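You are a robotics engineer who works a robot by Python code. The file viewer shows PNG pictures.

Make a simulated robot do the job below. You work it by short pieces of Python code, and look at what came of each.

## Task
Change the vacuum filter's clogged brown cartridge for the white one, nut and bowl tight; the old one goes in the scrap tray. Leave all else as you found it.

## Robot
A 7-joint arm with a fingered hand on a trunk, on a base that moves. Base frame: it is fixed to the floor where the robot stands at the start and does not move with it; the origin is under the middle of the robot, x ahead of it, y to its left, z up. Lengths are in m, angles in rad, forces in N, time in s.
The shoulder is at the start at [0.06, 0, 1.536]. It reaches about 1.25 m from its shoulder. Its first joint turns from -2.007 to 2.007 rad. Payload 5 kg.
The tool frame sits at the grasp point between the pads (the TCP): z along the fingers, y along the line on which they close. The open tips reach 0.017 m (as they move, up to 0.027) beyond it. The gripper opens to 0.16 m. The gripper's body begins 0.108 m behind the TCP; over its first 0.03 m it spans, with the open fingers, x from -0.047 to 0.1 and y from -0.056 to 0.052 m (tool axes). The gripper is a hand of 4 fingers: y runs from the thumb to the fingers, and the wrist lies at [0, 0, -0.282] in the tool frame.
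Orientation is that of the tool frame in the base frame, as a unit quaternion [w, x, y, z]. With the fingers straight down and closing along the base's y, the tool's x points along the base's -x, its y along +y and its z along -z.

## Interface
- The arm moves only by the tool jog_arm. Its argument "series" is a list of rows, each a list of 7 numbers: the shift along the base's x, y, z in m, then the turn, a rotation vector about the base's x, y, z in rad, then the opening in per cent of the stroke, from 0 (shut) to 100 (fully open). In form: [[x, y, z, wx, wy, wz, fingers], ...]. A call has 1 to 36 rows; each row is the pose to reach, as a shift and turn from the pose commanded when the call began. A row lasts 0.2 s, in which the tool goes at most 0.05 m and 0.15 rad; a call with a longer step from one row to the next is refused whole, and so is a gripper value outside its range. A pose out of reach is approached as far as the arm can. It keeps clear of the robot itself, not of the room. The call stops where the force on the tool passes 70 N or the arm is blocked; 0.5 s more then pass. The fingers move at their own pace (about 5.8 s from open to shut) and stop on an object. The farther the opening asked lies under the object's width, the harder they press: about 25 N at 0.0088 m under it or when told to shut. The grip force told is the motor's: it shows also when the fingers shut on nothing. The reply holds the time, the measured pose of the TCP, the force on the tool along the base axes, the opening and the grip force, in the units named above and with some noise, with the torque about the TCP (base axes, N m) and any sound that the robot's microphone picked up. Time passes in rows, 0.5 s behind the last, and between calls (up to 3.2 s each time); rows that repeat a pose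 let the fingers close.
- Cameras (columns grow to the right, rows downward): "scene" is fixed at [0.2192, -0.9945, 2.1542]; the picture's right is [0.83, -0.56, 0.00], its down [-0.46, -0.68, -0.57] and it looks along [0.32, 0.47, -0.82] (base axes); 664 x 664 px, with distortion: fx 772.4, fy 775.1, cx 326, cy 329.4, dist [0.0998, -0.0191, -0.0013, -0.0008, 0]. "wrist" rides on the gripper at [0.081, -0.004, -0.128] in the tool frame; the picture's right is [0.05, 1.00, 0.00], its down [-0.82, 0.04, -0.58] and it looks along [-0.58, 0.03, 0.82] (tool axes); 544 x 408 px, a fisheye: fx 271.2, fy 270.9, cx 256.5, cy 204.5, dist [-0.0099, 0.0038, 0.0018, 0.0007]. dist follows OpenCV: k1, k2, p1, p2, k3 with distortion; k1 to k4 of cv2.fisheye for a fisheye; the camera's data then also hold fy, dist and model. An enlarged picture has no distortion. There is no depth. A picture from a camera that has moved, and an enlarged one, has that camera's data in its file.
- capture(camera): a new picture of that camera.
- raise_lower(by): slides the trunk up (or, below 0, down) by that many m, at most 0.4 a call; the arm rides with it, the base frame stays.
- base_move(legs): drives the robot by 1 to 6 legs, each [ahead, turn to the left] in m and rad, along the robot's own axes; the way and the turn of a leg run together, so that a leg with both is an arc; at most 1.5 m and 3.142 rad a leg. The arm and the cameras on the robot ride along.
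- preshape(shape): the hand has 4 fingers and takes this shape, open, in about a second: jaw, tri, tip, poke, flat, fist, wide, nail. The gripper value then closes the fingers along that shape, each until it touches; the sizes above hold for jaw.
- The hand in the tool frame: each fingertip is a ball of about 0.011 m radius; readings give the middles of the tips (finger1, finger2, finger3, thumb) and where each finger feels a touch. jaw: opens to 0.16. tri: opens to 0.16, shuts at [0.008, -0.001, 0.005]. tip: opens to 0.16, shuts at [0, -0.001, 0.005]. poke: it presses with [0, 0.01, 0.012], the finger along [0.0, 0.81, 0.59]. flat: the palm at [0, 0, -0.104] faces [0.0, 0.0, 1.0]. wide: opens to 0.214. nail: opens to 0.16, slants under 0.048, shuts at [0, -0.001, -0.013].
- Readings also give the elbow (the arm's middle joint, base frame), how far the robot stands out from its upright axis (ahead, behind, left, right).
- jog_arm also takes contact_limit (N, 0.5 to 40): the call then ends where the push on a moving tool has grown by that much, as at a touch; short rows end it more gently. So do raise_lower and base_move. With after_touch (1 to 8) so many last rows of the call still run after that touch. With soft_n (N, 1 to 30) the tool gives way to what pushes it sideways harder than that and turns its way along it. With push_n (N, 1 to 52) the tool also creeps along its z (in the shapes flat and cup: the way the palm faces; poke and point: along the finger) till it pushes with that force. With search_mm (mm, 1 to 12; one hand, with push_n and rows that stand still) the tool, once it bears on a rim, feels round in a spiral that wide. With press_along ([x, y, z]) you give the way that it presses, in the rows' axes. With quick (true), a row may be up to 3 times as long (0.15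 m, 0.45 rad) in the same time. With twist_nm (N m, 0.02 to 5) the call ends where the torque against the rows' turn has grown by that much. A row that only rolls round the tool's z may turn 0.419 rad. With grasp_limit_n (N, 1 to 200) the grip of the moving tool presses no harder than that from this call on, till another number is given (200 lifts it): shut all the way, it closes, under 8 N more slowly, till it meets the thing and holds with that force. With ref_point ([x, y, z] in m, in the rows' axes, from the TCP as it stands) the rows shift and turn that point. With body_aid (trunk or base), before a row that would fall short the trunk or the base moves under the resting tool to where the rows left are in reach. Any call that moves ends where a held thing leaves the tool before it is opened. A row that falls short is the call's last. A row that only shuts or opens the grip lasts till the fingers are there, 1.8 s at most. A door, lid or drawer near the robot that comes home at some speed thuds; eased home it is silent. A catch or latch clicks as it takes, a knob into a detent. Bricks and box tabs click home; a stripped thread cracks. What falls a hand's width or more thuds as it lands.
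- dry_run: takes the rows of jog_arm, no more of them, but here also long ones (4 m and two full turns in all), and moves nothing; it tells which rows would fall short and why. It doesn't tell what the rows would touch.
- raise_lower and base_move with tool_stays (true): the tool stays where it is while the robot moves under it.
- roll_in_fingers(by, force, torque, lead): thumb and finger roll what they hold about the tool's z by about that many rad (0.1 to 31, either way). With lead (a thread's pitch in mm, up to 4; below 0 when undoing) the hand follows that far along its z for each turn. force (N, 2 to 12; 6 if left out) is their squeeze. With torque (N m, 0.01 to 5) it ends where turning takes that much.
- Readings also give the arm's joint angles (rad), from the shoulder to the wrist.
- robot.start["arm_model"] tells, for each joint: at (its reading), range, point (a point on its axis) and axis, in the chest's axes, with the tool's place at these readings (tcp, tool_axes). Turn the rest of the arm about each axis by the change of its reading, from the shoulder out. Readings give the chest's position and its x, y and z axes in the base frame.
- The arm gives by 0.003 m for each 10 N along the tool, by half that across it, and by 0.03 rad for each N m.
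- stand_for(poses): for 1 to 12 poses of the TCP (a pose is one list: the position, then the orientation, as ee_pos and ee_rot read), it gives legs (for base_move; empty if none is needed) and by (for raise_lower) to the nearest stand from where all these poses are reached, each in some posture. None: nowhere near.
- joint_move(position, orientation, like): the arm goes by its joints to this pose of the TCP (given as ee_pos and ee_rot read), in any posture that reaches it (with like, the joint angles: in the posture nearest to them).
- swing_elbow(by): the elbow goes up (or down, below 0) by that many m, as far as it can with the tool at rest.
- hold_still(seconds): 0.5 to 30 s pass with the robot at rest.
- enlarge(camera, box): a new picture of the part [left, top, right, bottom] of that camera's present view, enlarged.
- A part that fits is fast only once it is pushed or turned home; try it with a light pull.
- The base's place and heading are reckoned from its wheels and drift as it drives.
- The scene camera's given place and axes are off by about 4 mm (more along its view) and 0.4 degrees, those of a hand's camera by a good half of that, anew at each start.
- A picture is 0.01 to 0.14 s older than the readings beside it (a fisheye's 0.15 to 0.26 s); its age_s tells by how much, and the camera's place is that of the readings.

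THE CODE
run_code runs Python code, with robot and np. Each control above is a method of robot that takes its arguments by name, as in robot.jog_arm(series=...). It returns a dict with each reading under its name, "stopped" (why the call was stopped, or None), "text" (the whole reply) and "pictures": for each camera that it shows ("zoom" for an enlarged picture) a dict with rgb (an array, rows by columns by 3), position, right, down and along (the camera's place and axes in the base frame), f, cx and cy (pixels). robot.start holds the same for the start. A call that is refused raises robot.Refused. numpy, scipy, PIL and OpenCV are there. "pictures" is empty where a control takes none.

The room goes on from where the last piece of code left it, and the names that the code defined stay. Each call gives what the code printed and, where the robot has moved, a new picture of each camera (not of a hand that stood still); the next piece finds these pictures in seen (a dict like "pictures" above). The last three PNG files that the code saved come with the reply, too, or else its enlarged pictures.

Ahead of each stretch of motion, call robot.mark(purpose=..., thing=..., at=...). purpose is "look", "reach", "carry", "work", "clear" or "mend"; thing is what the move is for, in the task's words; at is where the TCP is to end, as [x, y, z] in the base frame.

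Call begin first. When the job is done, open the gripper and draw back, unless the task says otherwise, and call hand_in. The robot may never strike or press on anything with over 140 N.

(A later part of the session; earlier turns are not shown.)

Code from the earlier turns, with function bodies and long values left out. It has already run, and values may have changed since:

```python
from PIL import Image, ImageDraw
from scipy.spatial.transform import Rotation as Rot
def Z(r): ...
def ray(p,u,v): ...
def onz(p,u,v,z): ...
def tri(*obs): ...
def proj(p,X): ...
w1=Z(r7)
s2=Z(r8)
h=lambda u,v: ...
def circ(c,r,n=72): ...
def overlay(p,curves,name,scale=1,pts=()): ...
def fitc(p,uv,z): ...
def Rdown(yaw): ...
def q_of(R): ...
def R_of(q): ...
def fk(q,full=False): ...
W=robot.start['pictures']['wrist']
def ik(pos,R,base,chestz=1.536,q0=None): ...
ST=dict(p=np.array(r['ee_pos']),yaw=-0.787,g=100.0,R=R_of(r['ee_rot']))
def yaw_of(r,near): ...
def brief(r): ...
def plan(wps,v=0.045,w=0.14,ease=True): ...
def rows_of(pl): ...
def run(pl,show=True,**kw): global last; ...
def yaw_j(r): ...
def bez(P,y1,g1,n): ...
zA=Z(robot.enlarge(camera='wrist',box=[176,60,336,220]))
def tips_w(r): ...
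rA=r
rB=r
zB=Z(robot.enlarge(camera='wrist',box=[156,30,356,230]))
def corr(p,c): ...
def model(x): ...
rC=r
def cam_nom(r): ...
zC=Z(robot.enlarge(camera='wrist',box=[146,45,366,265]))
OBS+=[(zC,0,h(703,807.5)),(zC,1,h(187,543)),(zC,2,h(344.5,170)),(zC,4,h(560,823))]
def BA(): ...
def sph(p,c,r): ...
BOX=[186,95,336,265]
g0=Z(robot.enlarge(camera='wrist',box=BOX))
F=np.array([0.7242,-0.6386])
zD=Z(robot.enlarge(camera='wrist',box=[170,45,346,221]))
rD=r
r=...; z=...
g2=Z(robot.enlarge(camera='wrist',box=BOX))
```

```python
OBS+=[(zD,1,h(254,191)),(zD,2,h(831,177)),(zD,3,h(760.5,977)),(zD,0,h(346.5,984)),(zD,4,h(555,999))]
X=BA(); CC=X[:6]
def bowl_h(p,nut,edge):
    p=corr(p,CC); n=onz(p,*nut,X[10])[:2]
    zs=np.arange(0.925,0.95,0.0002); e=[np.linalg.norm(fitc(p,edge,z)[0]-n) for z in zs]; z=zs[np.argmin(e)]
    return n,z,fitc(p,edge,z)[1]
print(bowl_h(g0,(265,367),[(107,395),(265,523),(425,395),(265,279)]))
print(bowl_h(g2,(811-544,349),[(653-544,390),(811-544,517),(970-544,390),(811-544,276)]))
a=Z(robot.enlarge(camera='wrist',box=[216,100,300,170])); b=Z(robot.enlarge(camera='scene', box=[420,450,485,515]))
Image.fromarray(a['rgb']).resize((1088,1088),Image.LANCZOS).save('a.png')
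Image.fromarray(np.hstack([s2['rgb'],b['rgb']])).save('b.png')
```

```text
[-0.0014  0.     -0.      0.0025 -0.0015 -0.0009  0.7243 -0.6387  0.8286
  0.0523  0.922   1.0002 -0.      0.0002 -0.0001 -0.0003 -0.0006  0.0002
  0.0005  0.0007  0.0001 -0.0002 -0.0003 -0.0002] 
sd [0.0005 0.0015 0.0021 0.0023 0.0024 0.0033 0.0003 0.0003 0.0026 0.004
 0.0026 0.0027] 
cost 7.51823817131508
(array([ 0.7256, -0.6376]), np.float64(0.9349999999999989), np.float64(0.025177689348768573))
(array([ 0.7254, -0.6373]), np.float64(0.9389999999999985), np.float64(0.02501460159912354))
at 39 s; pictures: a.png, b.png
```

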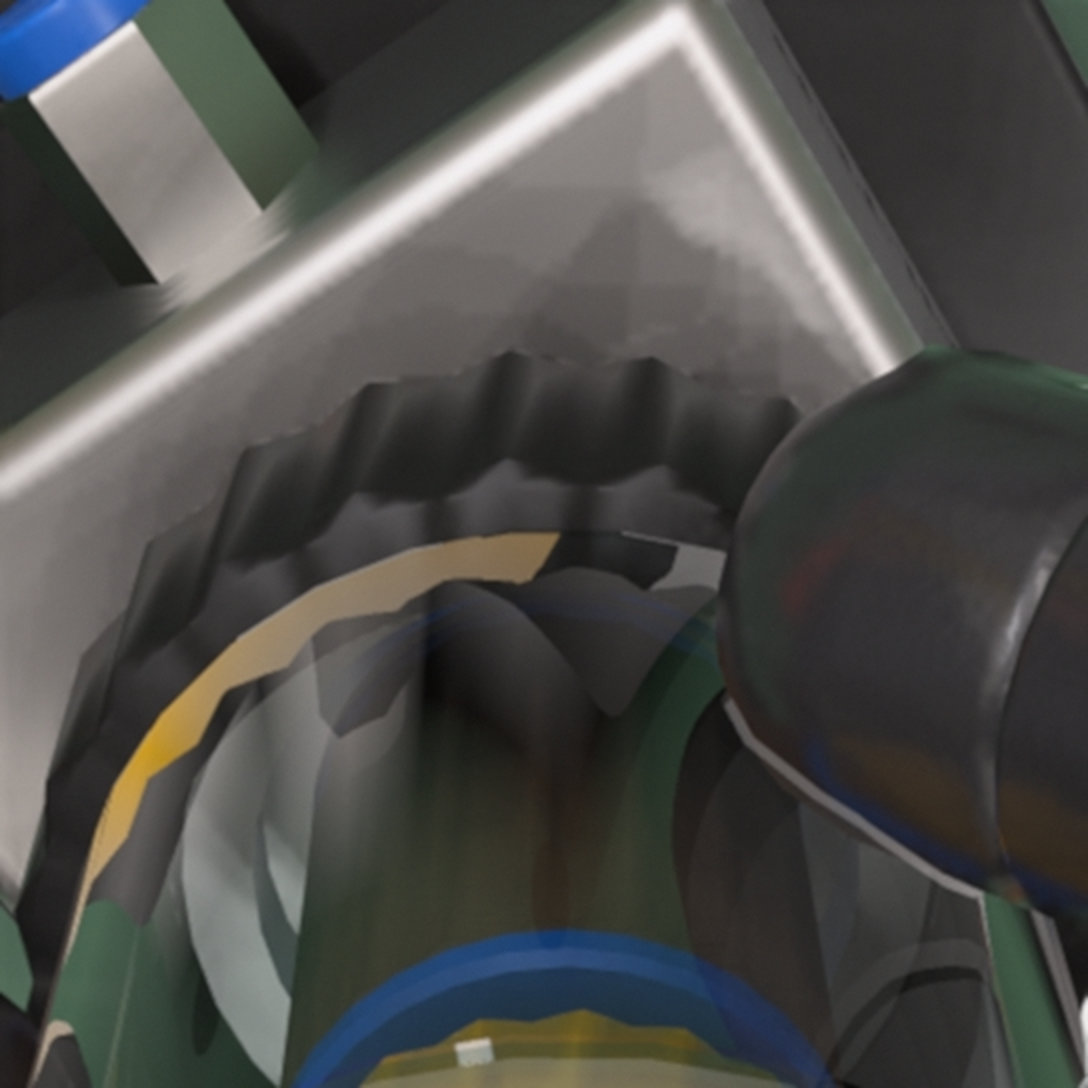

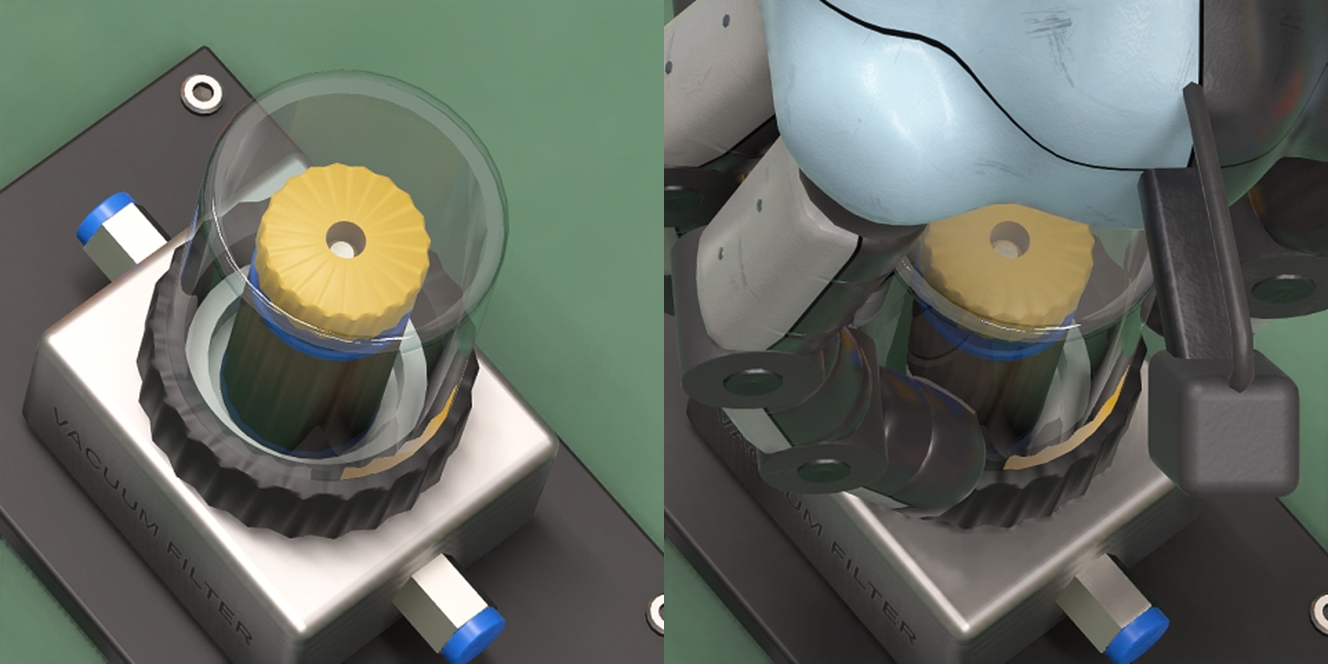

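```python
r=run(plan([([*F,0.9111],None,0,1),(None,None,39,1),(None,None,39,1)]),show=False)
assert r['finger_gap']>0.057
r=run(plan([(None,-5.6,39,17),(None,None,0,1),(None,None,0,1)]))
assert r['grip_force']>18
z=0.9111
for k,(y1,dz) in enumerate([(-3.4,0.0022),(-1.2,0.0006),(1.0,0.0006)]):
    z+=dz
    r=run(plan([([*F,z],y1,0,6),(None,None,0,2)]),twist_nm=1.0,show=False)
    print(y1,z,r['ee_pos'],r.get('mean force'),r['ft_torque'],r['stopped'])
    if r['stopped'] or r['mean force'][2]>-2.0: break
brief(r)
g2=Z(robot.enlarge(camera='wrist',box=BOX))
Image.fromarray(np.hstack([g0['rgb'],g2['rgb']])).save('a.png')
b=Z(robot.enlarge(camera='scene', box=[420,450,485,515]))
Image.fromarray(np.hstack([s2['rgb'],b['rgb']])).save('b.png')
```

```text
time_s: 48.9
ee_pos: [0.725, -0.6391, 0.9102]
ee_rot: [0.0, -0.335, 0.942, 0.002]
ft_force: [3.2, 1.0, 0.5]
mean force: [2.1, 1.17, 0.15]
ft_torque: [0.06, 0.05, 0.05]
finger_gap: 0.0328
grip_force: 25.1
shape: jaw
fingertips: [[0.0299, 0.0177, 0.0057], [0.0004, 0.0341, 0.0061], [-0.0298, 0.009, 0.0064], [0.0, -0.0343, 0.0029]]
touch: [[0.0226, 0.0142, 0.005], [-0.0007, 0.0258, 0.0068], [-0.0218, 0.0078, 0.0058], [0.0027, -0.0238, 0.0035]]
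joint angles: [-0.529, 1.395, -0.531, 1.67, 1.388, 0.534, 2.307]
joints allow a turn about the tool's z of: [0.698, -6.283]
stopped: None | cmd [ 0.7242 -0.6386  0.9111] -5.6 meas yaw -5.6

-3.4 0.9133 [0.722, -0.6376, 0.9115] [-3.39, 3.09, -0.75] [-0.05, 0.08, -0.06] None
time_s: 50.7
ee_pos: [0.722, -0.6376, 0.9115]
ee_rot: [0.0, 0.992, -0.124, -0.002]
ft_force: [-3.1, 3.0, 0.3]
mean force: [-3.39, 3.09, -0.75]
ft_torque: [-0.05, 0.08, -0.06]
finger_gap: 0.0324
grip_force: 24.4
shape: jaw
fingertips: [[0.0303, 0.0166, 0.0056], [0.0004, 0.0341, 0.0061], [-0.0298, 0.009, 0.0064], [-0.0004, -0.0331, 0.0047]]
touch: [[0.0226, 0.0155, 0.0055], [-0.0016, 0.0261, 0.0059], [-0.0232, 0.0068, 0.0053], [0.0022, -0.0241, 0.0045]]
joint angles: [-0.314, 1.304, -0.26, 1.677, 0.972, 0.3, 0.326]
joints allow a turn about the tool's z of: [2.793, -5.061]
stopped: None | cmd [ 0.7242 -0.6386  0.9133] -3.4 meas yaw -3.39
at 51 s; pictures: scene, wrist, a.png, b.png
```

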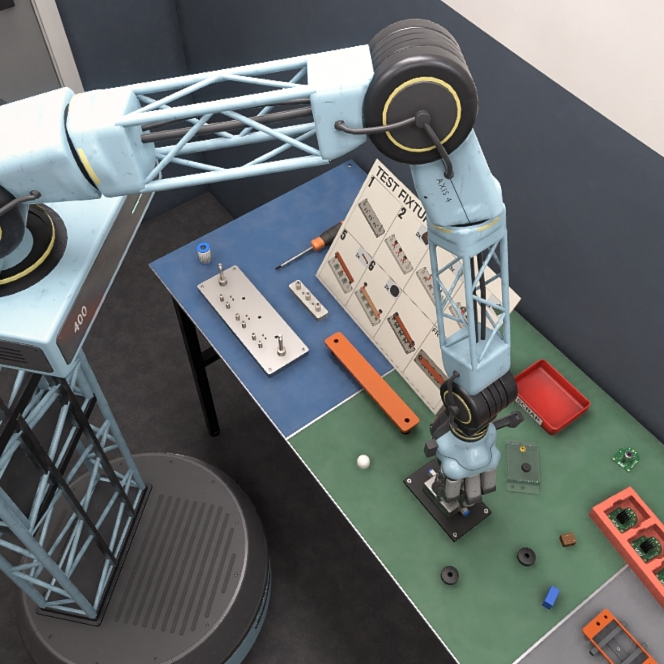

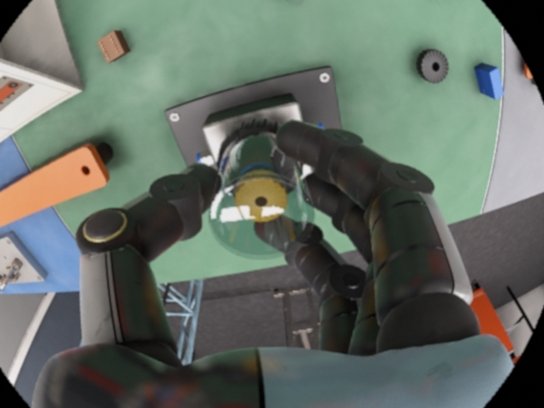

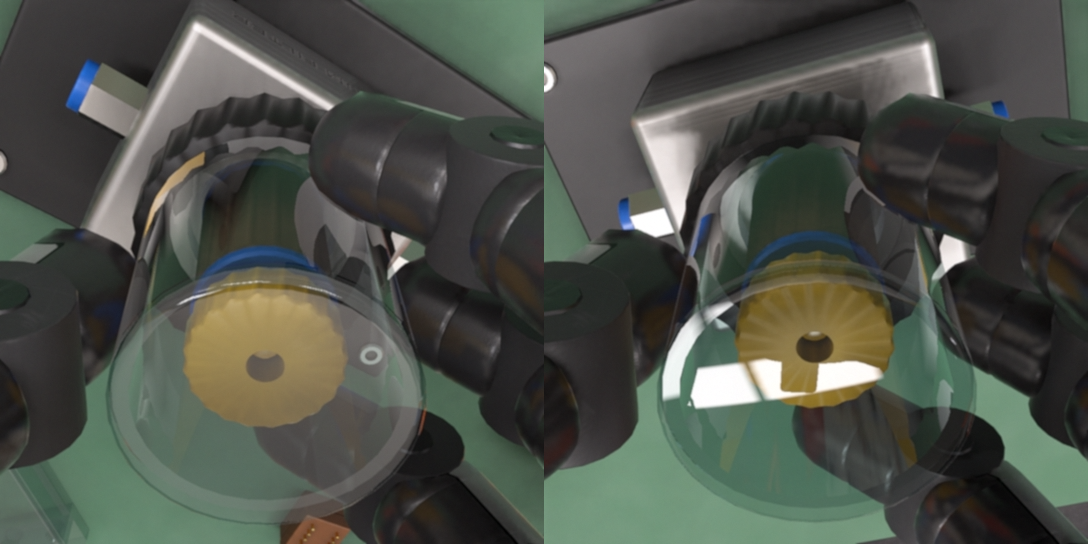

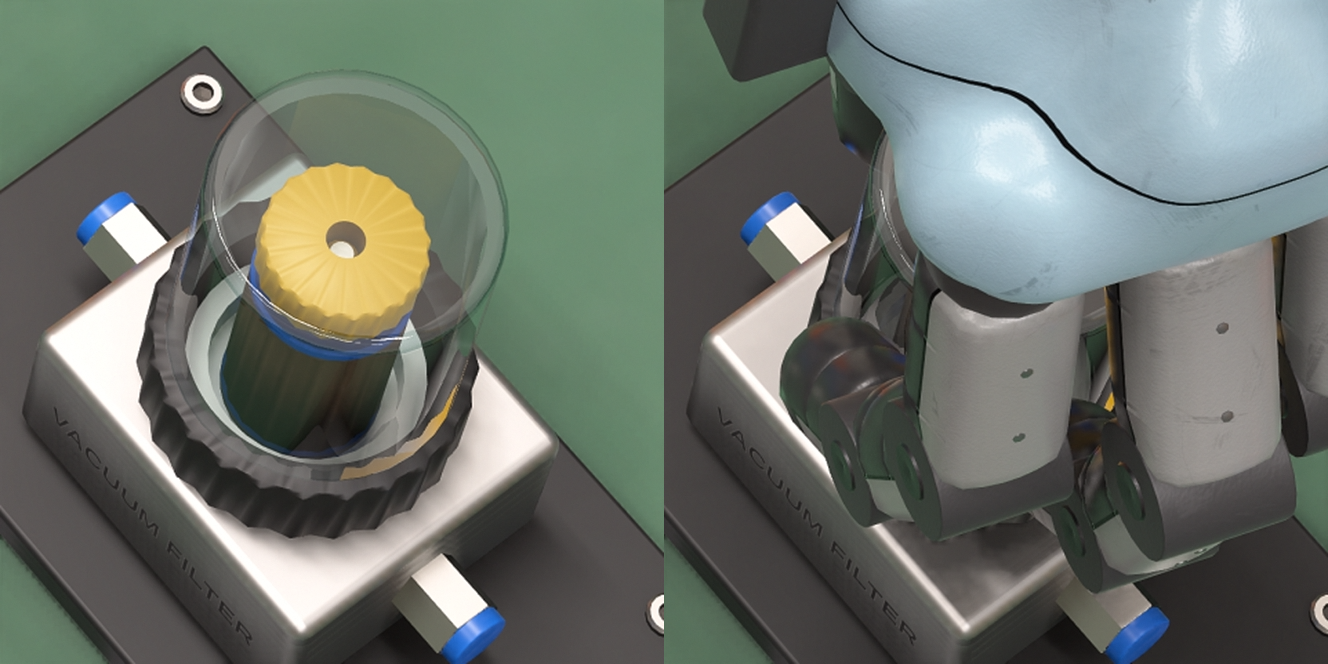

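```python
z=0.9156
r=run(plan([([*F,z],-1.4,0,6),(None,None,0,2)]),twist_nm=1.0)
g2=Z(robot.enlarge(camera='wrist',box=BOX))
Image.fromarray(np.hstack([g0['rgb'],g2['rgb']])).save('a.png')
```

```text
time_s: 52.4
ee_pos: [0.7232, -0.6409, 0.9135]
ee_rot: [0.003, 0.64, 0.768, 0.002]
ft_force: [-3.0, -3.9, -7.7]
mean force: [-2.29, -3.04, -6.82]
ft_torque: [-0.04, 0.01, -0.05]
finger_gap: 0.0322
grip_force: 25.1
shape: jaw
fingertips: [[0.0303, 0.0166, 0.0056], [0.0004, 0.0341, 0.0061], [-0.0298, 0.009, 0.0064], [0.0002, -0.0339, 0.0043]]
touch: [[0.0235, 0.014, 0.0061], [-0.0013, 0.0264, 0.0059], [-0.0214, 0.0066, 0.0061], [0.0021, -0.0237, 0.0042]]
joint angles: [-0.103, 1.274, -0.003, 1.681, 0.033, 0.182, -0.901]
joints allow a turn about the tool's z of: [4.887, -3.142]
stopped: None | cmd [ 0.7242 -0.6386  0.9156] -1.4 meas yaw -1.389
at 52 s; pictures: scene, wrist, a.png
```

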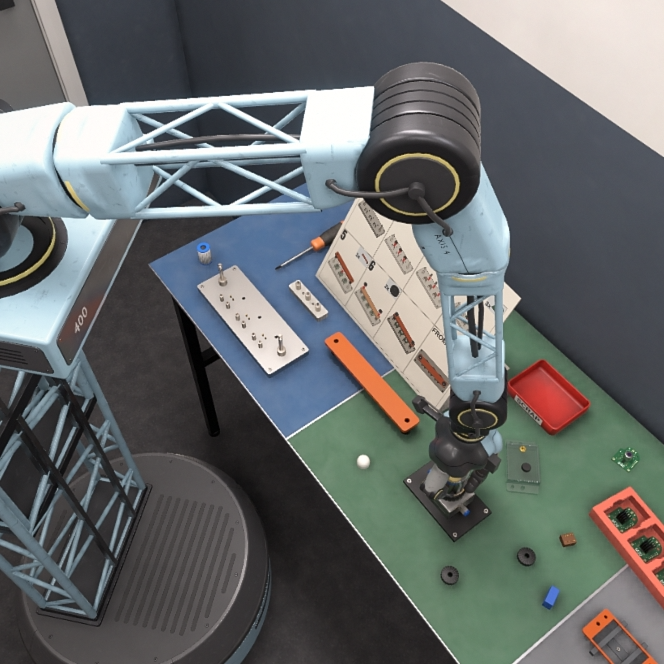

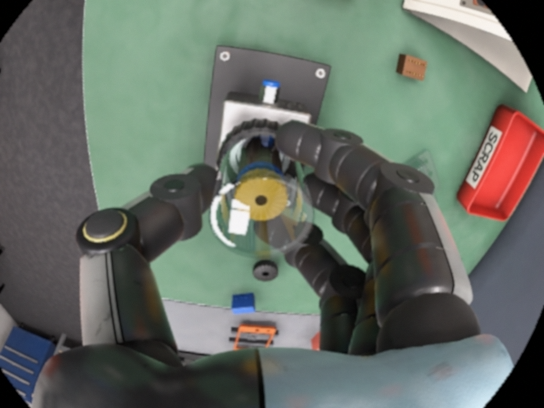

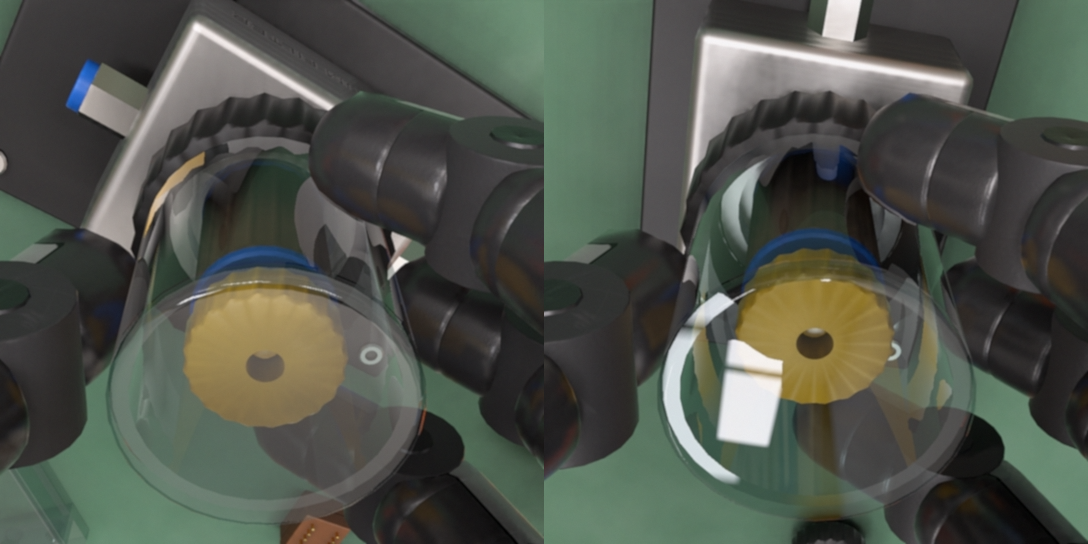

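```python
z=0.9162
r=run(plan([([*F,z],1.3,0,7),(None,None,0,2)]),twist_nm=1.0)
g2=Z(robot.enlarge(camera='wrist',box=BOX))
Image.fromarray(np.hstack([g0['rgb'],g2['rgb']])).save('a.png')
b=Z(robot.enlarge(camera='scene', box=[420,450,485,515]))
Image.fromarray(np.hstack([s2['rgb'],b['rgb']])).save('b.png')
```

```text
time_s: 54.7
ee_pos: [0.7258, -0.6393, 0.9161]
ee_rot: [-0.002, -0.606, 0.795, 0.0]
ft_force: [0.9, -0.3, -1.0]
mean force: [0.11, 0.06, -0.45]
ft_torque: [0.0, 0.04, 0.0]
finger_gap: 0.0329
grip_force: 17.9
shape: jaw
fingertips: [[0.0299, 0.0183, 0.0063], [0.0003, 0.035, 0.0062], [-0.0303, 0.0091, 0.0058], [-0.0004, -0.0328, 0.0028]]
touch: [[0.023, 0.015, 0.0068], [0.0003, 0.027, 0.0063], [-0.0218, 0.0097, 0.0056], [0.0021, -0.0241, 0.0037]]
joint angles: [0.169, 1.316, 0.337, 1.677, -1.133, 0.365, -2.637]
joints allow a turn about the tool's z of: [6.283, -0.524]
stopped: None | cmd [ 0.7242 -0.6386  0.9162] 1.3 meas yaw 1.303
at 55 s; pictures: scene, wrist, a.png, b.png
```

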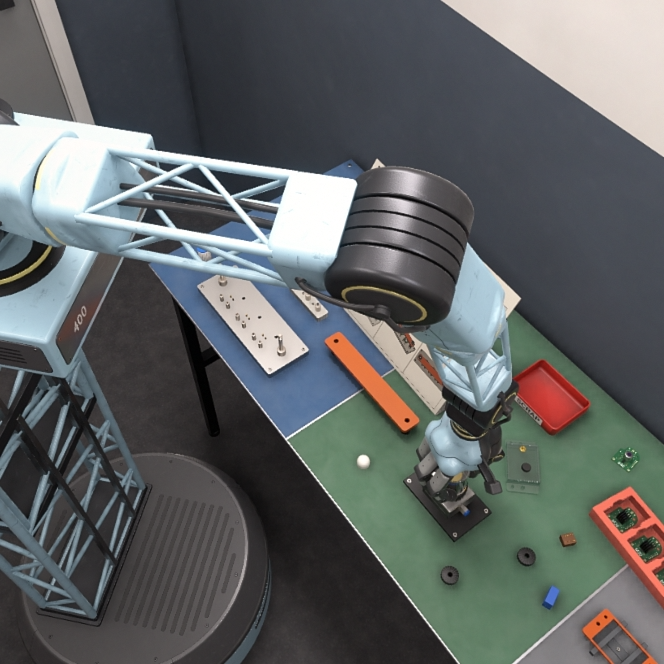

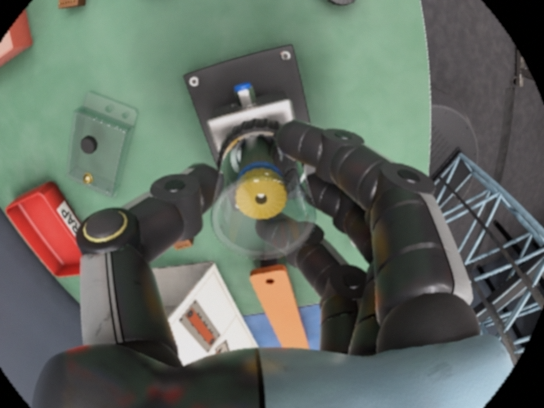

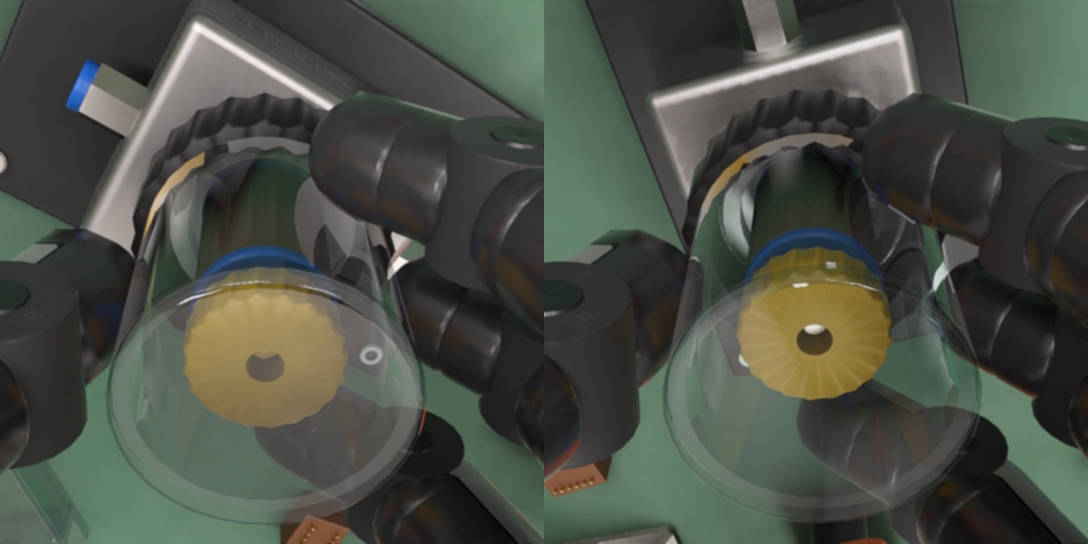

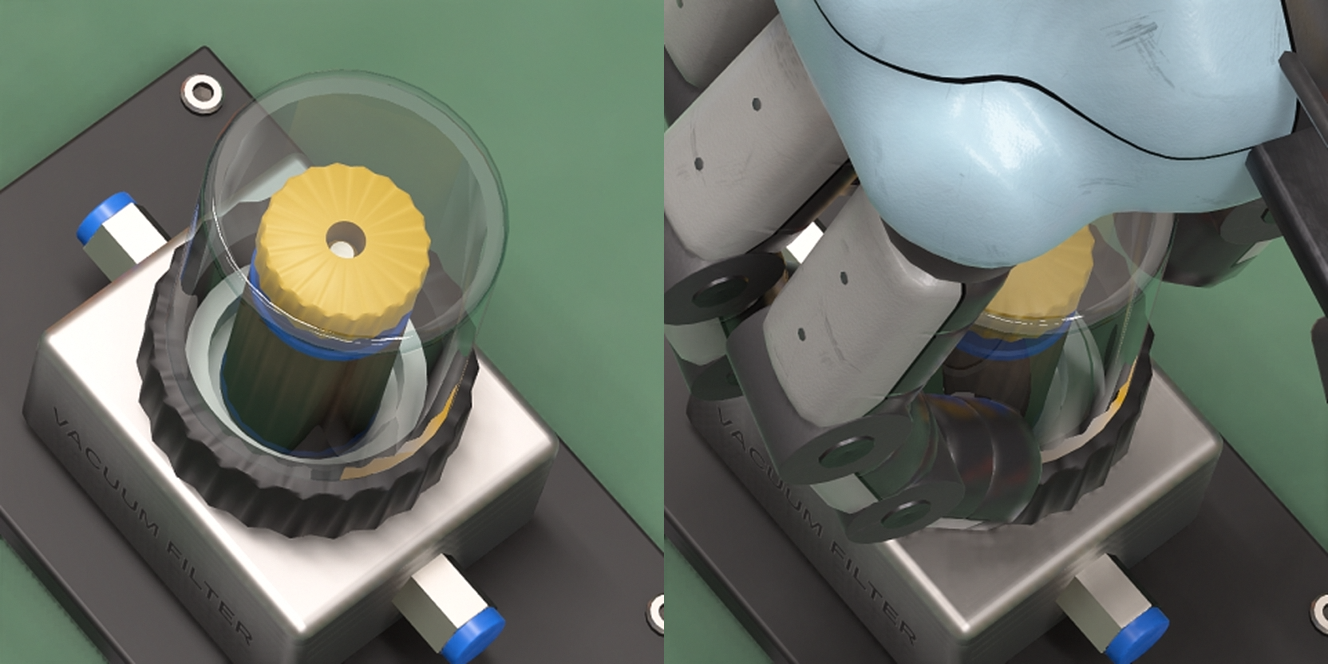

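```python
BW=np.array([0.645,-0.845])
robot.mark(purpose='carry',thing='filter bowl',at=[*map(float,BW),0.864])
r=run(plan([([*F,0.921],None,0,1)]),contact_limit=6,show=False); print(r['ee_pos'],r['ft_force'],r['stopped'],r['grip_force'])
assert not r['stopped'] and r['ft_force'][2]>-3.5
r=run(plan([([*F,0.935],None,0,1),([*F,0.985],1.1,0,2)]))
g3=Z(robot.enlarge(camera='wrist',box=[176,75,346,265]))
```

```text
[0.7236, -0.6395, 0.9207] [-0.3, -0.8, -0.6] None 17.8
time_s: 56.6
ee_pos: [0.7235, -0.6388, 0.9852]
ee_rot: [0.0, -0.523, 0.852, 0.001]
ft_force: [0.5, 1.5, -0.4]
ft_torque: [-0.02, 0.04, -0.03]
finger_gap: 0.0323
grip_force: 17.9
shape: jaw
fingertips: [[0.0299, 0.0183, 0.0063], [0.0003, 0.035, 0.0062], [-0.0294, 0.0091, 0.0067], [-0.0004, -0.0324, 0.0034]]
touch: [[0.0232, 0.0153, 0.0062], [-0.0005, 0.0263, 0.0052], [-0.0223, 0.0071, 0.006], [0.0023, -0.0233, 0.0028]]
joint angles: [0.188, 1.189, 0.361, 1.77, -1.033, 0.393, -2.506]
joints allow a turn about the tool's z of: [6.283, -0.698]
stopped: None | cmd [ 0.7242 -0.6386  0.985 ] 1.1 meas yaw 1.101
at 57 s; pictures: scene, wrist, 073_zoom.png
```

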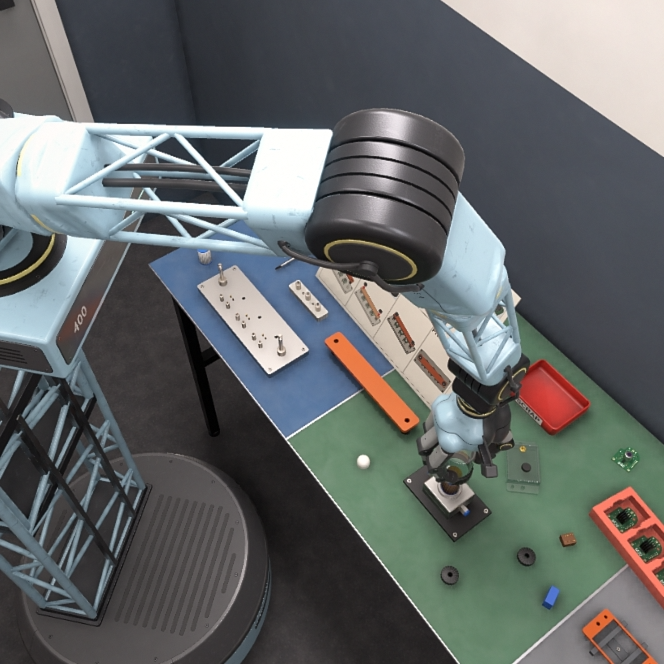

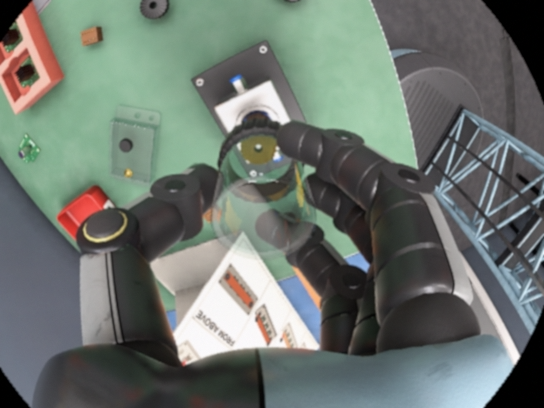

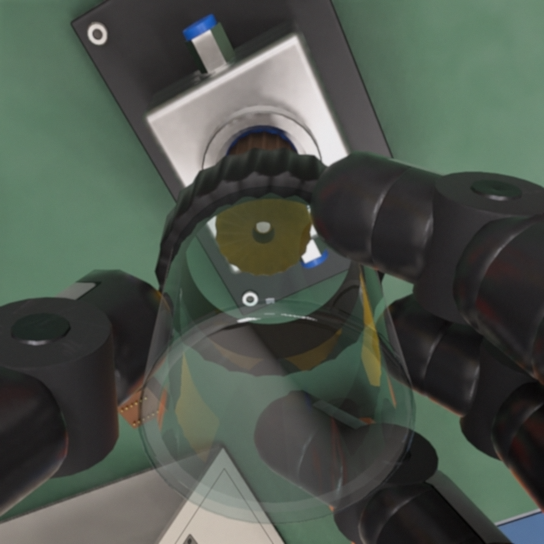

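```python
r=run(bez([[0.69,-0.73,0.99],[*BW,0.98],[*BW,0.874]],0.9,0,9),show=False); print(r['ee_pos'],r['ft_force'],r['stopped'])
assert not r['stopped']
r=run(plan([([*BW,0.858],None,0,8)]),contact_limit=3)
```

```text
[0.6449, -0.8455, 0.8739] [-1.1, 0.0, -0.9] None
time_s: 61.2
ee_pos: [0.6456, -0.8454, 0.8637]
ee_rot: [0.003, -0.435, 0.9, -0.002]
ft_force: [-0.9, -0.9, 0.9]
ft_torque: [0.02, 0.03, 0.01]
finger_gap: 0.0319
grip_force: 21.3
shape: jaw
fingertips: [[0.0299, 0.0183, 0.0063], [0.0003, 0.035, 0.0062], [-0.0298, 0.0093, 0.0073], [-0.0004, -0.0327, 0.0041]]
touch: [[0.0231, 0.0154, 0.0061], [0.0003, 0.0273, 0.0051], [-0.0222, 0.0075, 0.0064], [0.0013, -0.0235, 0.0036]]
joint angles: [0.475, 1.511, 0.433, 1.292, -0.937, 0.541, -2.847]
joints allow a turn about the tool's z of: [6.283, -0.175]
stopped in row 8: the force on the tool changed by as much as was asked; the commanded pose now lies on the row's line, as far along as the tool got
stopped: stopped in row 8: the force on the tool changed by as much as was asked; the commanded pose now lies on the row's line, as far along as the tool got | cmd [ 0.6456 -0.8454  0.8637] 0.9 meas yaw 0.9
at 61 s; pictures: scene, wrist
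```

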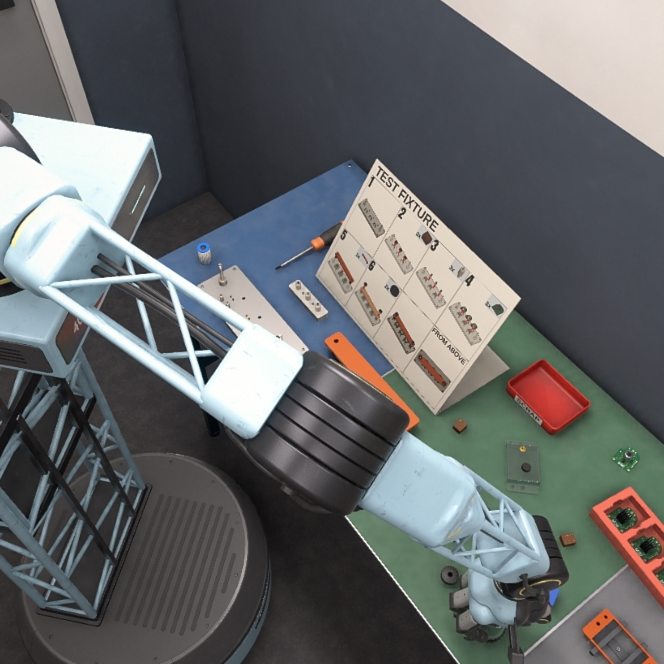

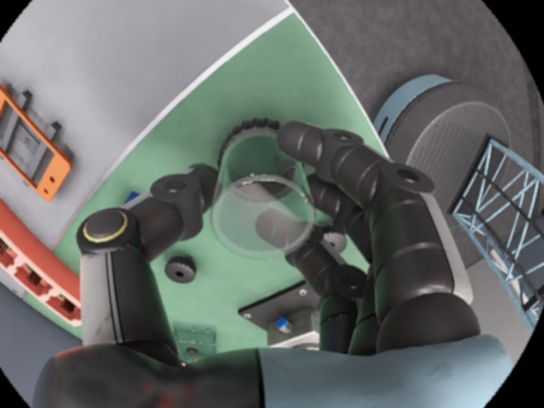

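```python
def zat(p,u,v,x):
    o,d=ray(p,u,v); return (o+d*(x-o[0])/d[0])[2]
for n,uv in dict(nut_top=(522,716),nut_knurl_bottom=(525,667),cart_top=(532,640),cap_bottom=(533,626)).items(): print(n,zat(w1,*h(*uv),0.7135-0.014))
ST['p']=np.array([*BW,0.8637])
robot.mark(purpose='clear',thing='filter bowl',at=[*map(float,BW),0.95])
r=run(plan([(None,None,42,1),(None,None,42,1)]),show=False); print(r['finger_gap'],r.get('touch'))
assert r['finger_gap']>0.06
zBW=Z(robot.enlarge(camera='wrist',box=BOX)); rBW=r
r=run(plan([([*BW,0.95],0.8,44,3)]),show=False)
robot.mark(purpose='reach',thing='nut',at=[*map(float,F),0.922])
r=robot.preshape(shape='tip'); ST['g']=100.; print(r['fingertips'],r['finger_gap'])
pl=bez([[0.69,-0.74,0.985],[*F,0.965]],-0.6,30,12); pl=[(p,y,30) for p,y,g in pl]
r=run(pl); rE=r
zE=Z(robot.enlarge(camera='wrist',box=[156,30,356,230]))
Image.fromarray(zE['rgb']).resize((1088,1088),Image.LANCZOS).save('a.png')
Image.fromarray(np.hstack([g0['rgb'],zBW['rgb']])).save('b.png')
```

```text
nut_top 0.927382484745076
nut_knurl_bottom 0.9181021623160696
cart_top 0.9128590816753412
cap_bottom 0.9101257198794523
0.0698 None
[[0.0297, 0.1211, -0.0119], [-0.0001, 0.0904, 0.0067], [-0.0305, 0.1206, -0.0102], [0.0001, -0.0888, 0.0047]] 0.1594
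time_s: 69.3
ee_pos: [0.7233, -0.6402, 0.9648]
ee_rot: [0.0, 0.295, 0.956, -0.002]
ft_force: [0.6, -0.6, -0.5]
ft_torque: [0.01, -0.01, -0.01]
finger_gap: 0.049
grip_force: 0.0
shape: tip
fingertips: [[0.0307, 0.1253, -0.0152], [0.0003, 0.0339, 0.0064], [-0.0299, 0.1241, -0.0147], [0.0001, -0.0373, 0.0037]]
joint angles: [-0.038, 1.18, 0.08, 1.747, -0.354, 0.227, -1.344]
joints allow a turn about the tool's z of: [5.585, -2.269]
stopped: None | cmd [ 0.7242 -0.6386  0.965 ] -0.6 meas yaw -0.599
at 69 s; pictures: scene, wrist, a.png, b.png
```

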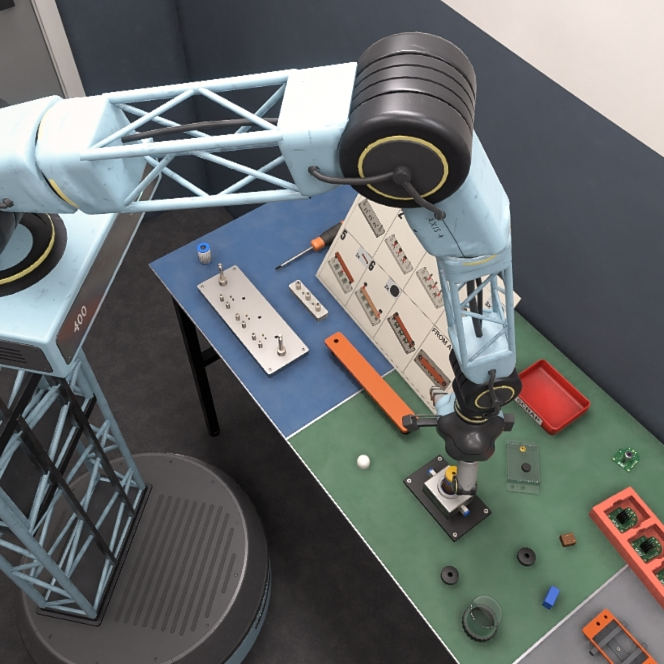

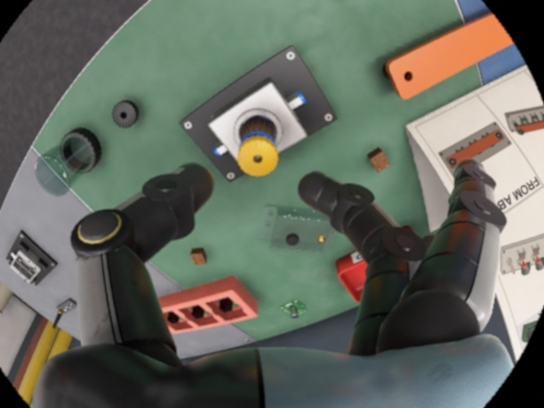

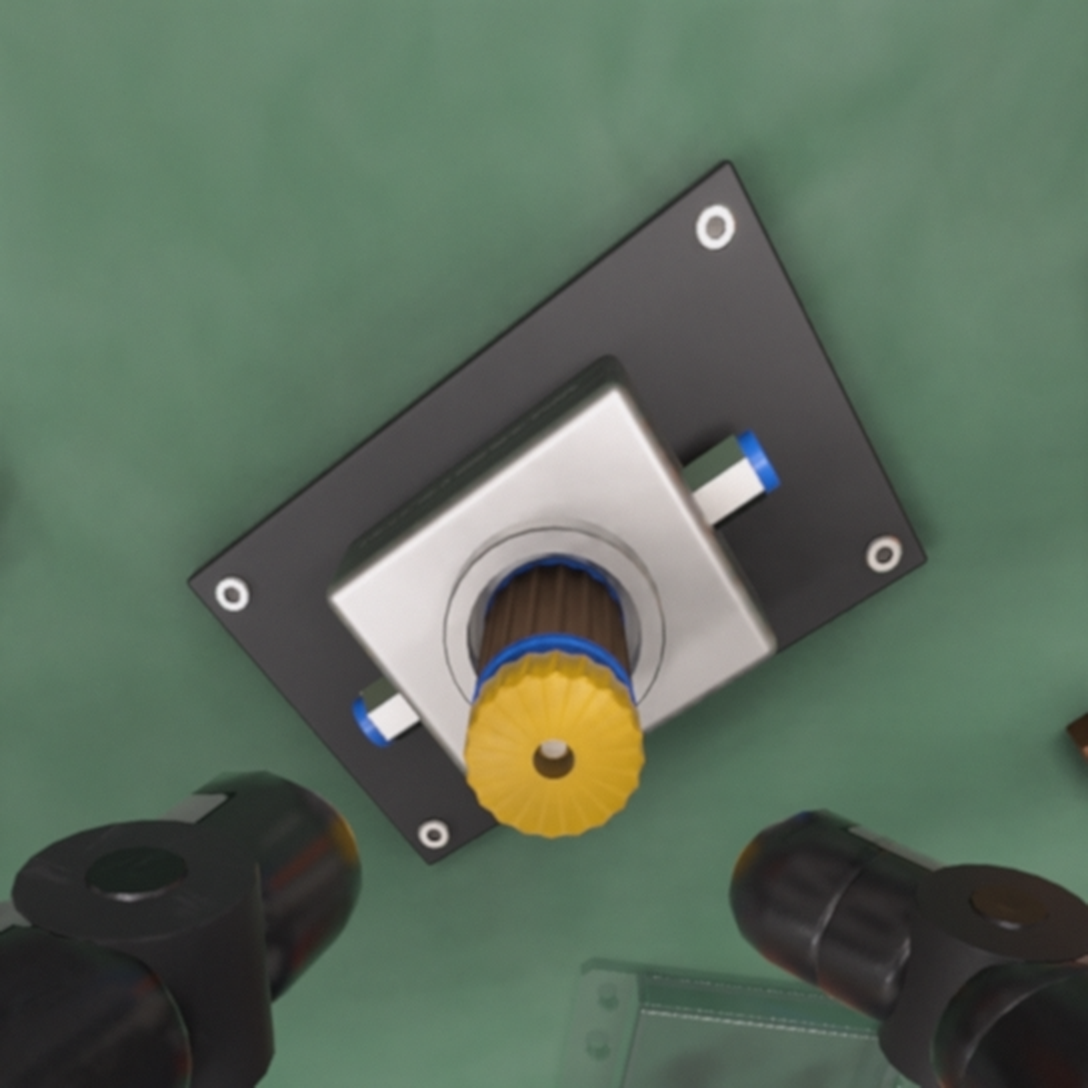

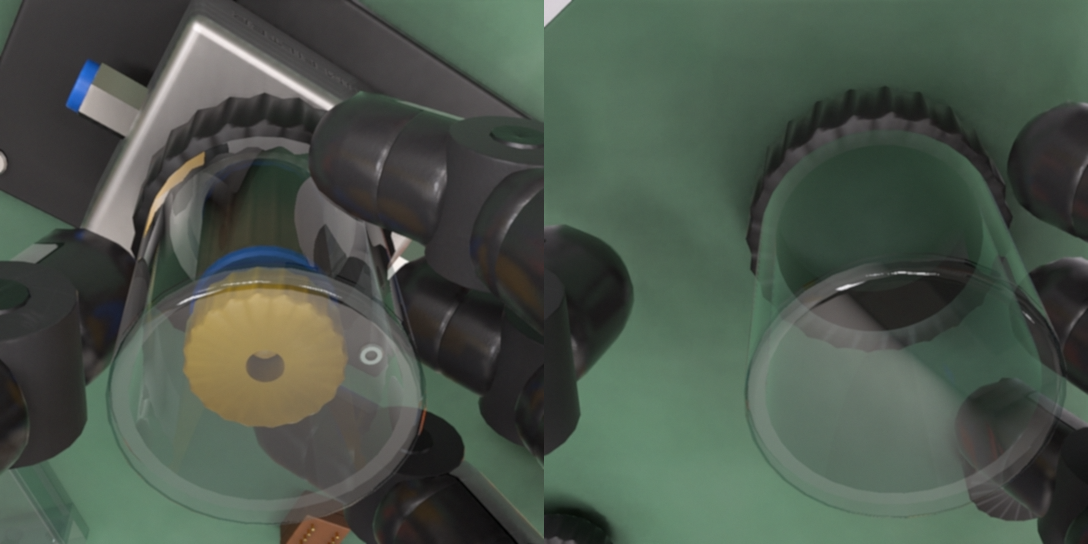

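```python
OBS+=[(zE,0,h(884,554)),(zE,1,h(433.5,835)),(zE,2,h(232,594)),(zE,3,h(715.5,227)),(zE,4,h(553.5,759))]
X=BA(); CC=X[:6]
PAIRS=[(robot.start,W),(rA,zA),(rB,zB),(rC,zC),(rD,zD),(rE,zE),(rBW,zBW)]
def mount():
    ps=[];Rs=[]
    for rr,p in PAIRS:
        Rt=R_of(rr['ee_rot']); ps.append(Rt.inv().apply(np.array(p['position'])-rr['ee_pos'])); Rs.append((Rt.inv()*Rot.from_matrix(np.stack([p['right'],p['down'],p['along']],1))).as_quat())
    print(np.array(ps)); return np.mean(ps,0),Rot.from_quat(Rs).mean().as_matrix()
MP,MR=mount(); print(MP,MR)
MP=np.clip(MP,np.array([0.081,-0.004,-0.128])-0.0005,np.array([0.081,-0.004,-0.128])+0.0005)
def intool(p):
    q=dict(p); q['position']=MP; q['right'],q['down'],q['along']=MR.T; return corr(q,CC)
n=onz(intool(zE),*h(553.5,759),0.965-X[10]); print('nut in tool',n, 'world off',Rdown(-0.6).apply(n))
print('bowl top in tool at first grip', fitc(intool(g0),[(107,395),(265,523),(425,395),(265,279)],-0.029)[:2], onz(intool(g0),265,367,-0.016))
sE=Z(robot.enlarge(camera='scene',box=[420,450,485,515])); sBW=Z(robot.enlarge(camera='scene',box=[450,585,515,650]))
```

```text
[-0.0014 -0.0001 -0.0003  0.0027 -0.0014 -0.001   0.7243 -0.6391  0.8289
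  0.0525  0.9223  1.0002 -0.0004 -0.0001  0.      0.     -0.0008  0.0003
  0.0008  0.0006  0.0003 -0.0001 -0.0003 -0.     -0.0003  0.0007 -0.0006] 
sd [0.0005 0.0015 0.0021 0.0021 0.0024 0.0033 0.0003 0.0003 0.0026 0.004
 0.0026 0.0027] 
cost 11.205571697915632
[[ 0.0801 -0.004  -0.1302]
 [ 0.0819 -0.004  -0.1281]
 [ 0.0805 -0.0047 -0.1274]
 [ 0.0813 -0.004  -0.1287]
 [ 0.0816 -0.0047 -0.1287]
 [ 0.0803 -0.0023 -0.1287]
 [ 0.0805 -0.0031 -0.1292]]
[ 0.0809 -0.0038 -0.1287] [[ 0.0521 -0.8159 -0.5759]
 [ 0.9986  0.042   0.0307]
 [-0.0009 -0.5767  0.817 ]]
nut in tool [-0.0001 -0.0002  0.0427] world off [ 0.     -0.0002 -0.0427]
bowl top in tool at first grip (array([-0.0001,  0.0004]), np.float64(0.0250110502275909)) [-0.0002  0.0004 -0.016 ]
at 69 s; pictures: 085_zoom.png, 086_zoom.png
```

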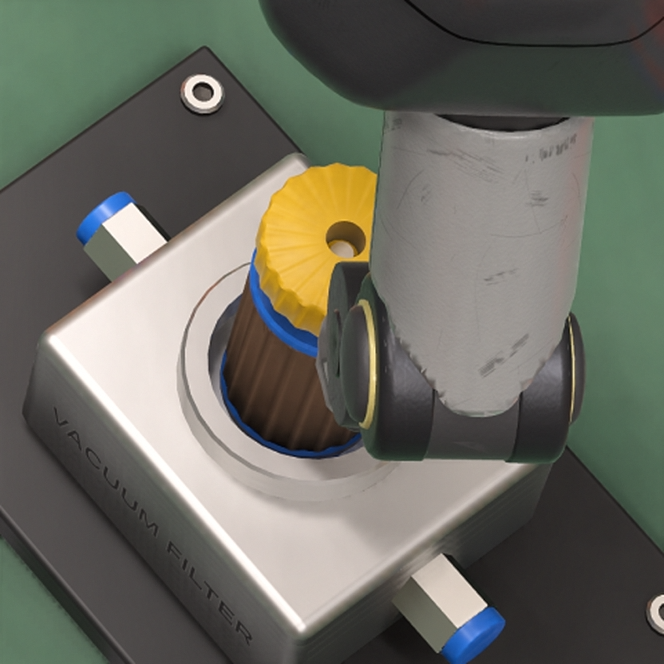

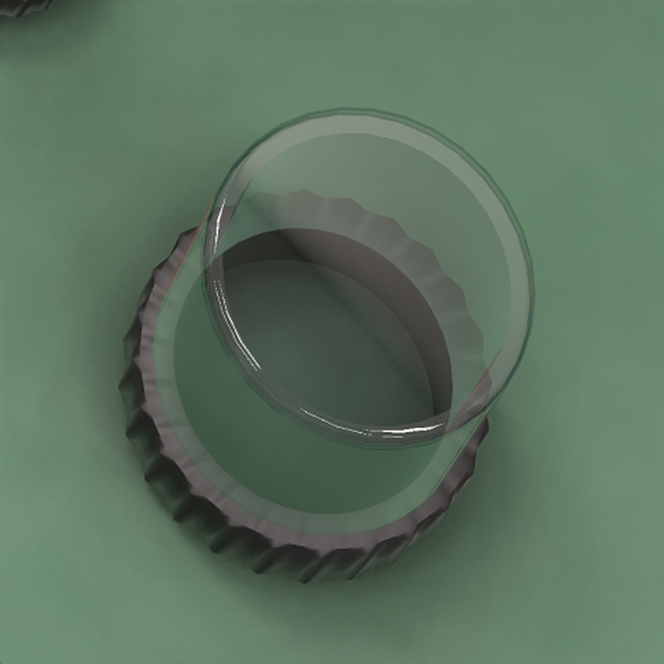

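```python
FN=F+np.array([0.0003,0.0002])
r=run(plan([([*FN,0.935],None,26,1),([*FN,0.9228],None,24,1)]),show=False); print(r['ee_pos'],r['ft_force'],r['finger_gap'])
NB=[206,150,316,250]
n0=Z(robot.enlarge(camera='wrist',box=NB))
r=run(plan([(None,None,0,1),(None,None,0,1)]),grasp_limit_n=8)
n1=Z(robot.enlarge(camera='wrist',box=NB))
Image.fromarray(np.hstack([n0['rgb'],n1['rgb']])).save('a.png')
```

```text
[0.7245, -0.6398, 0.9225] [-0.6, 0.1, -0.3] 0.0365
time_s: 72.0
ee_pos: [0.7245, -0.6398, 0.9224]
ee_rot: [0.001, 0.295, 0.956, -0.002]
ft_force: [-0.1, 0.9, 0.3]
mean force: [0.17, 0.18, -0.05]
ft_torque: [0.02, -0.02, 0.0]
finger_gap: 0.0237
grip_force: 7.9
shape: tip
fingertips: [[0.0303, 0.1055, -0.0006], [-0.0003, 0.0203, 0.0063], [-0.0298, 0.1046, -0.0013], [-0.0003, -0.0253, 0.0041]]
touch: [-, [0.0013, 0.0132, 0.0059], -, [-0.0011, -0.0138, 0.0042]]
joint angles: [-0.045, 1.262, 0.072, 1.688, -0.363, 0.202, -1.339]
joints allow a turn about the tool's z of: [5.585, -2.269]
stopped: None | cmd [ 0.7245 -0.6384  0.9228] -0.6 meas yaw -0.599
at 72 s; pictures: scene, wrist, a.png
```

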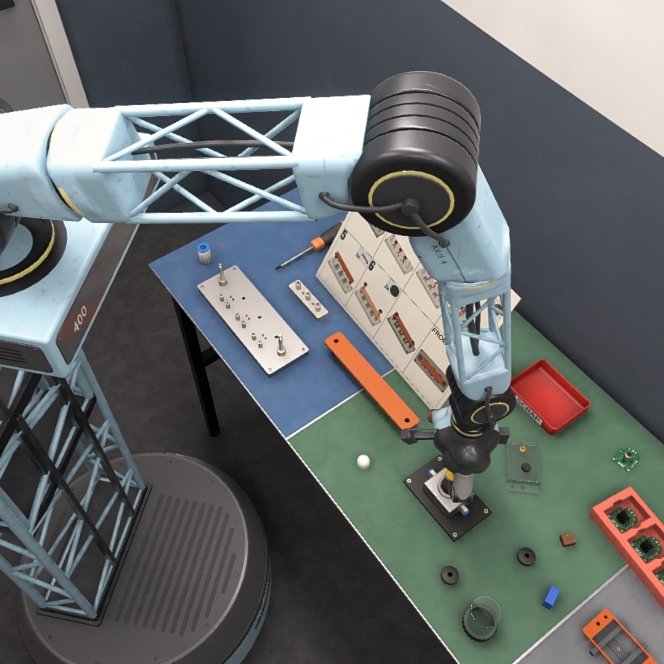

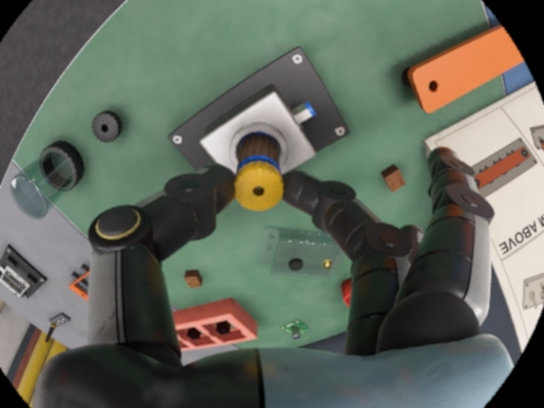

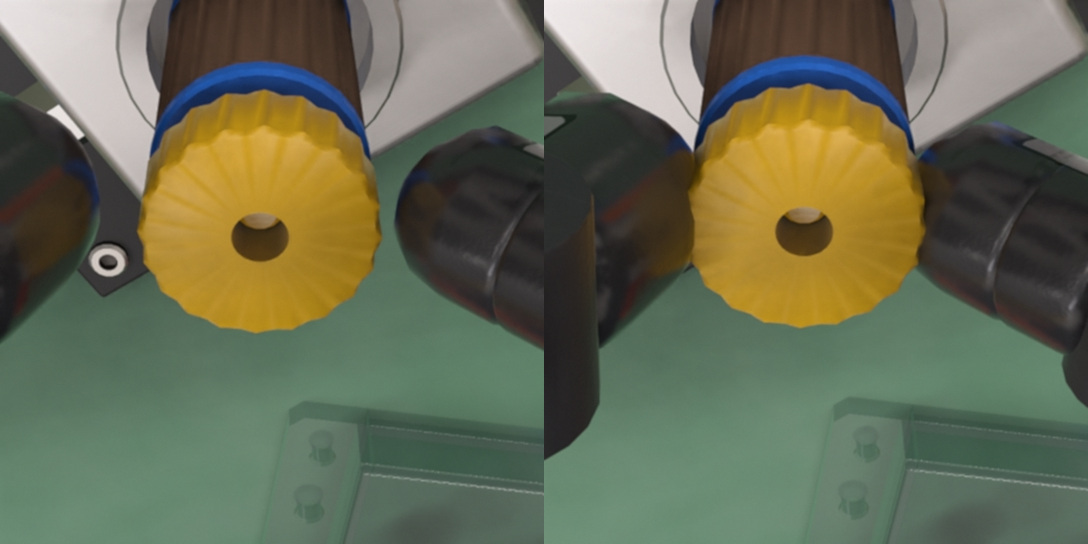

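```python
robot.mark(purpose='work',thing='nut',at=[*map(float,FN),0.93])
r=robot.roll_in_fingers(by=-31,force=8,lead=-1.0,torque=0.5); print(r['text'])
n2=Z(robot.enlarge(camera='wrist',box=NB))
Image.fromarray(np.hstack([n1['rgb'],n2['rgb']])).save('a.png')
```

```text
time_s: 142.2
ee_pos: [0.7239, -0.6612, 0.9235]
ee_rot: [-0.014, -0.443, 0.897, -0.008]
ft_force: [0.0, -0.6, -0.6]
mean force: [-0.63, -1.3, 0.19]
ft_torque: [0.02, 0.03, 0.0]
finger_gap: 0.06
grip_force: 0.1
shape: tip
fingertips: [[0.0298, 0.1217, -0.0117], [0.0005, 0.0451, 0.007], [-0.03, 0.1245, -0.0151], [-0.0002, -0.0384, 0.004]]
joint angles: [0.192, 1.314, 0.354, 1.656, -1.145, 0.412, -2.265]
elbow: [0.5326, -0.6485, 1.6222]
trunk travel left (down, up): [-0.891, 0.099]
robot x, y, heading: [0.2029, -0.2023, -0.786]
stands out: [0.779, 0.31, 0.35, 0.35]
chest position: [0.2015, -0.2052, 1.5361]
chest axes: [[0.7059, -0.7083, -0.0001], [0.7083, 0.7059, -0.0001], [0.0001, 0.0, 1.0]]
fingers rolled: -8.325
strokes: 10
at 142 s; pictures: scene, wrist, a.png
```

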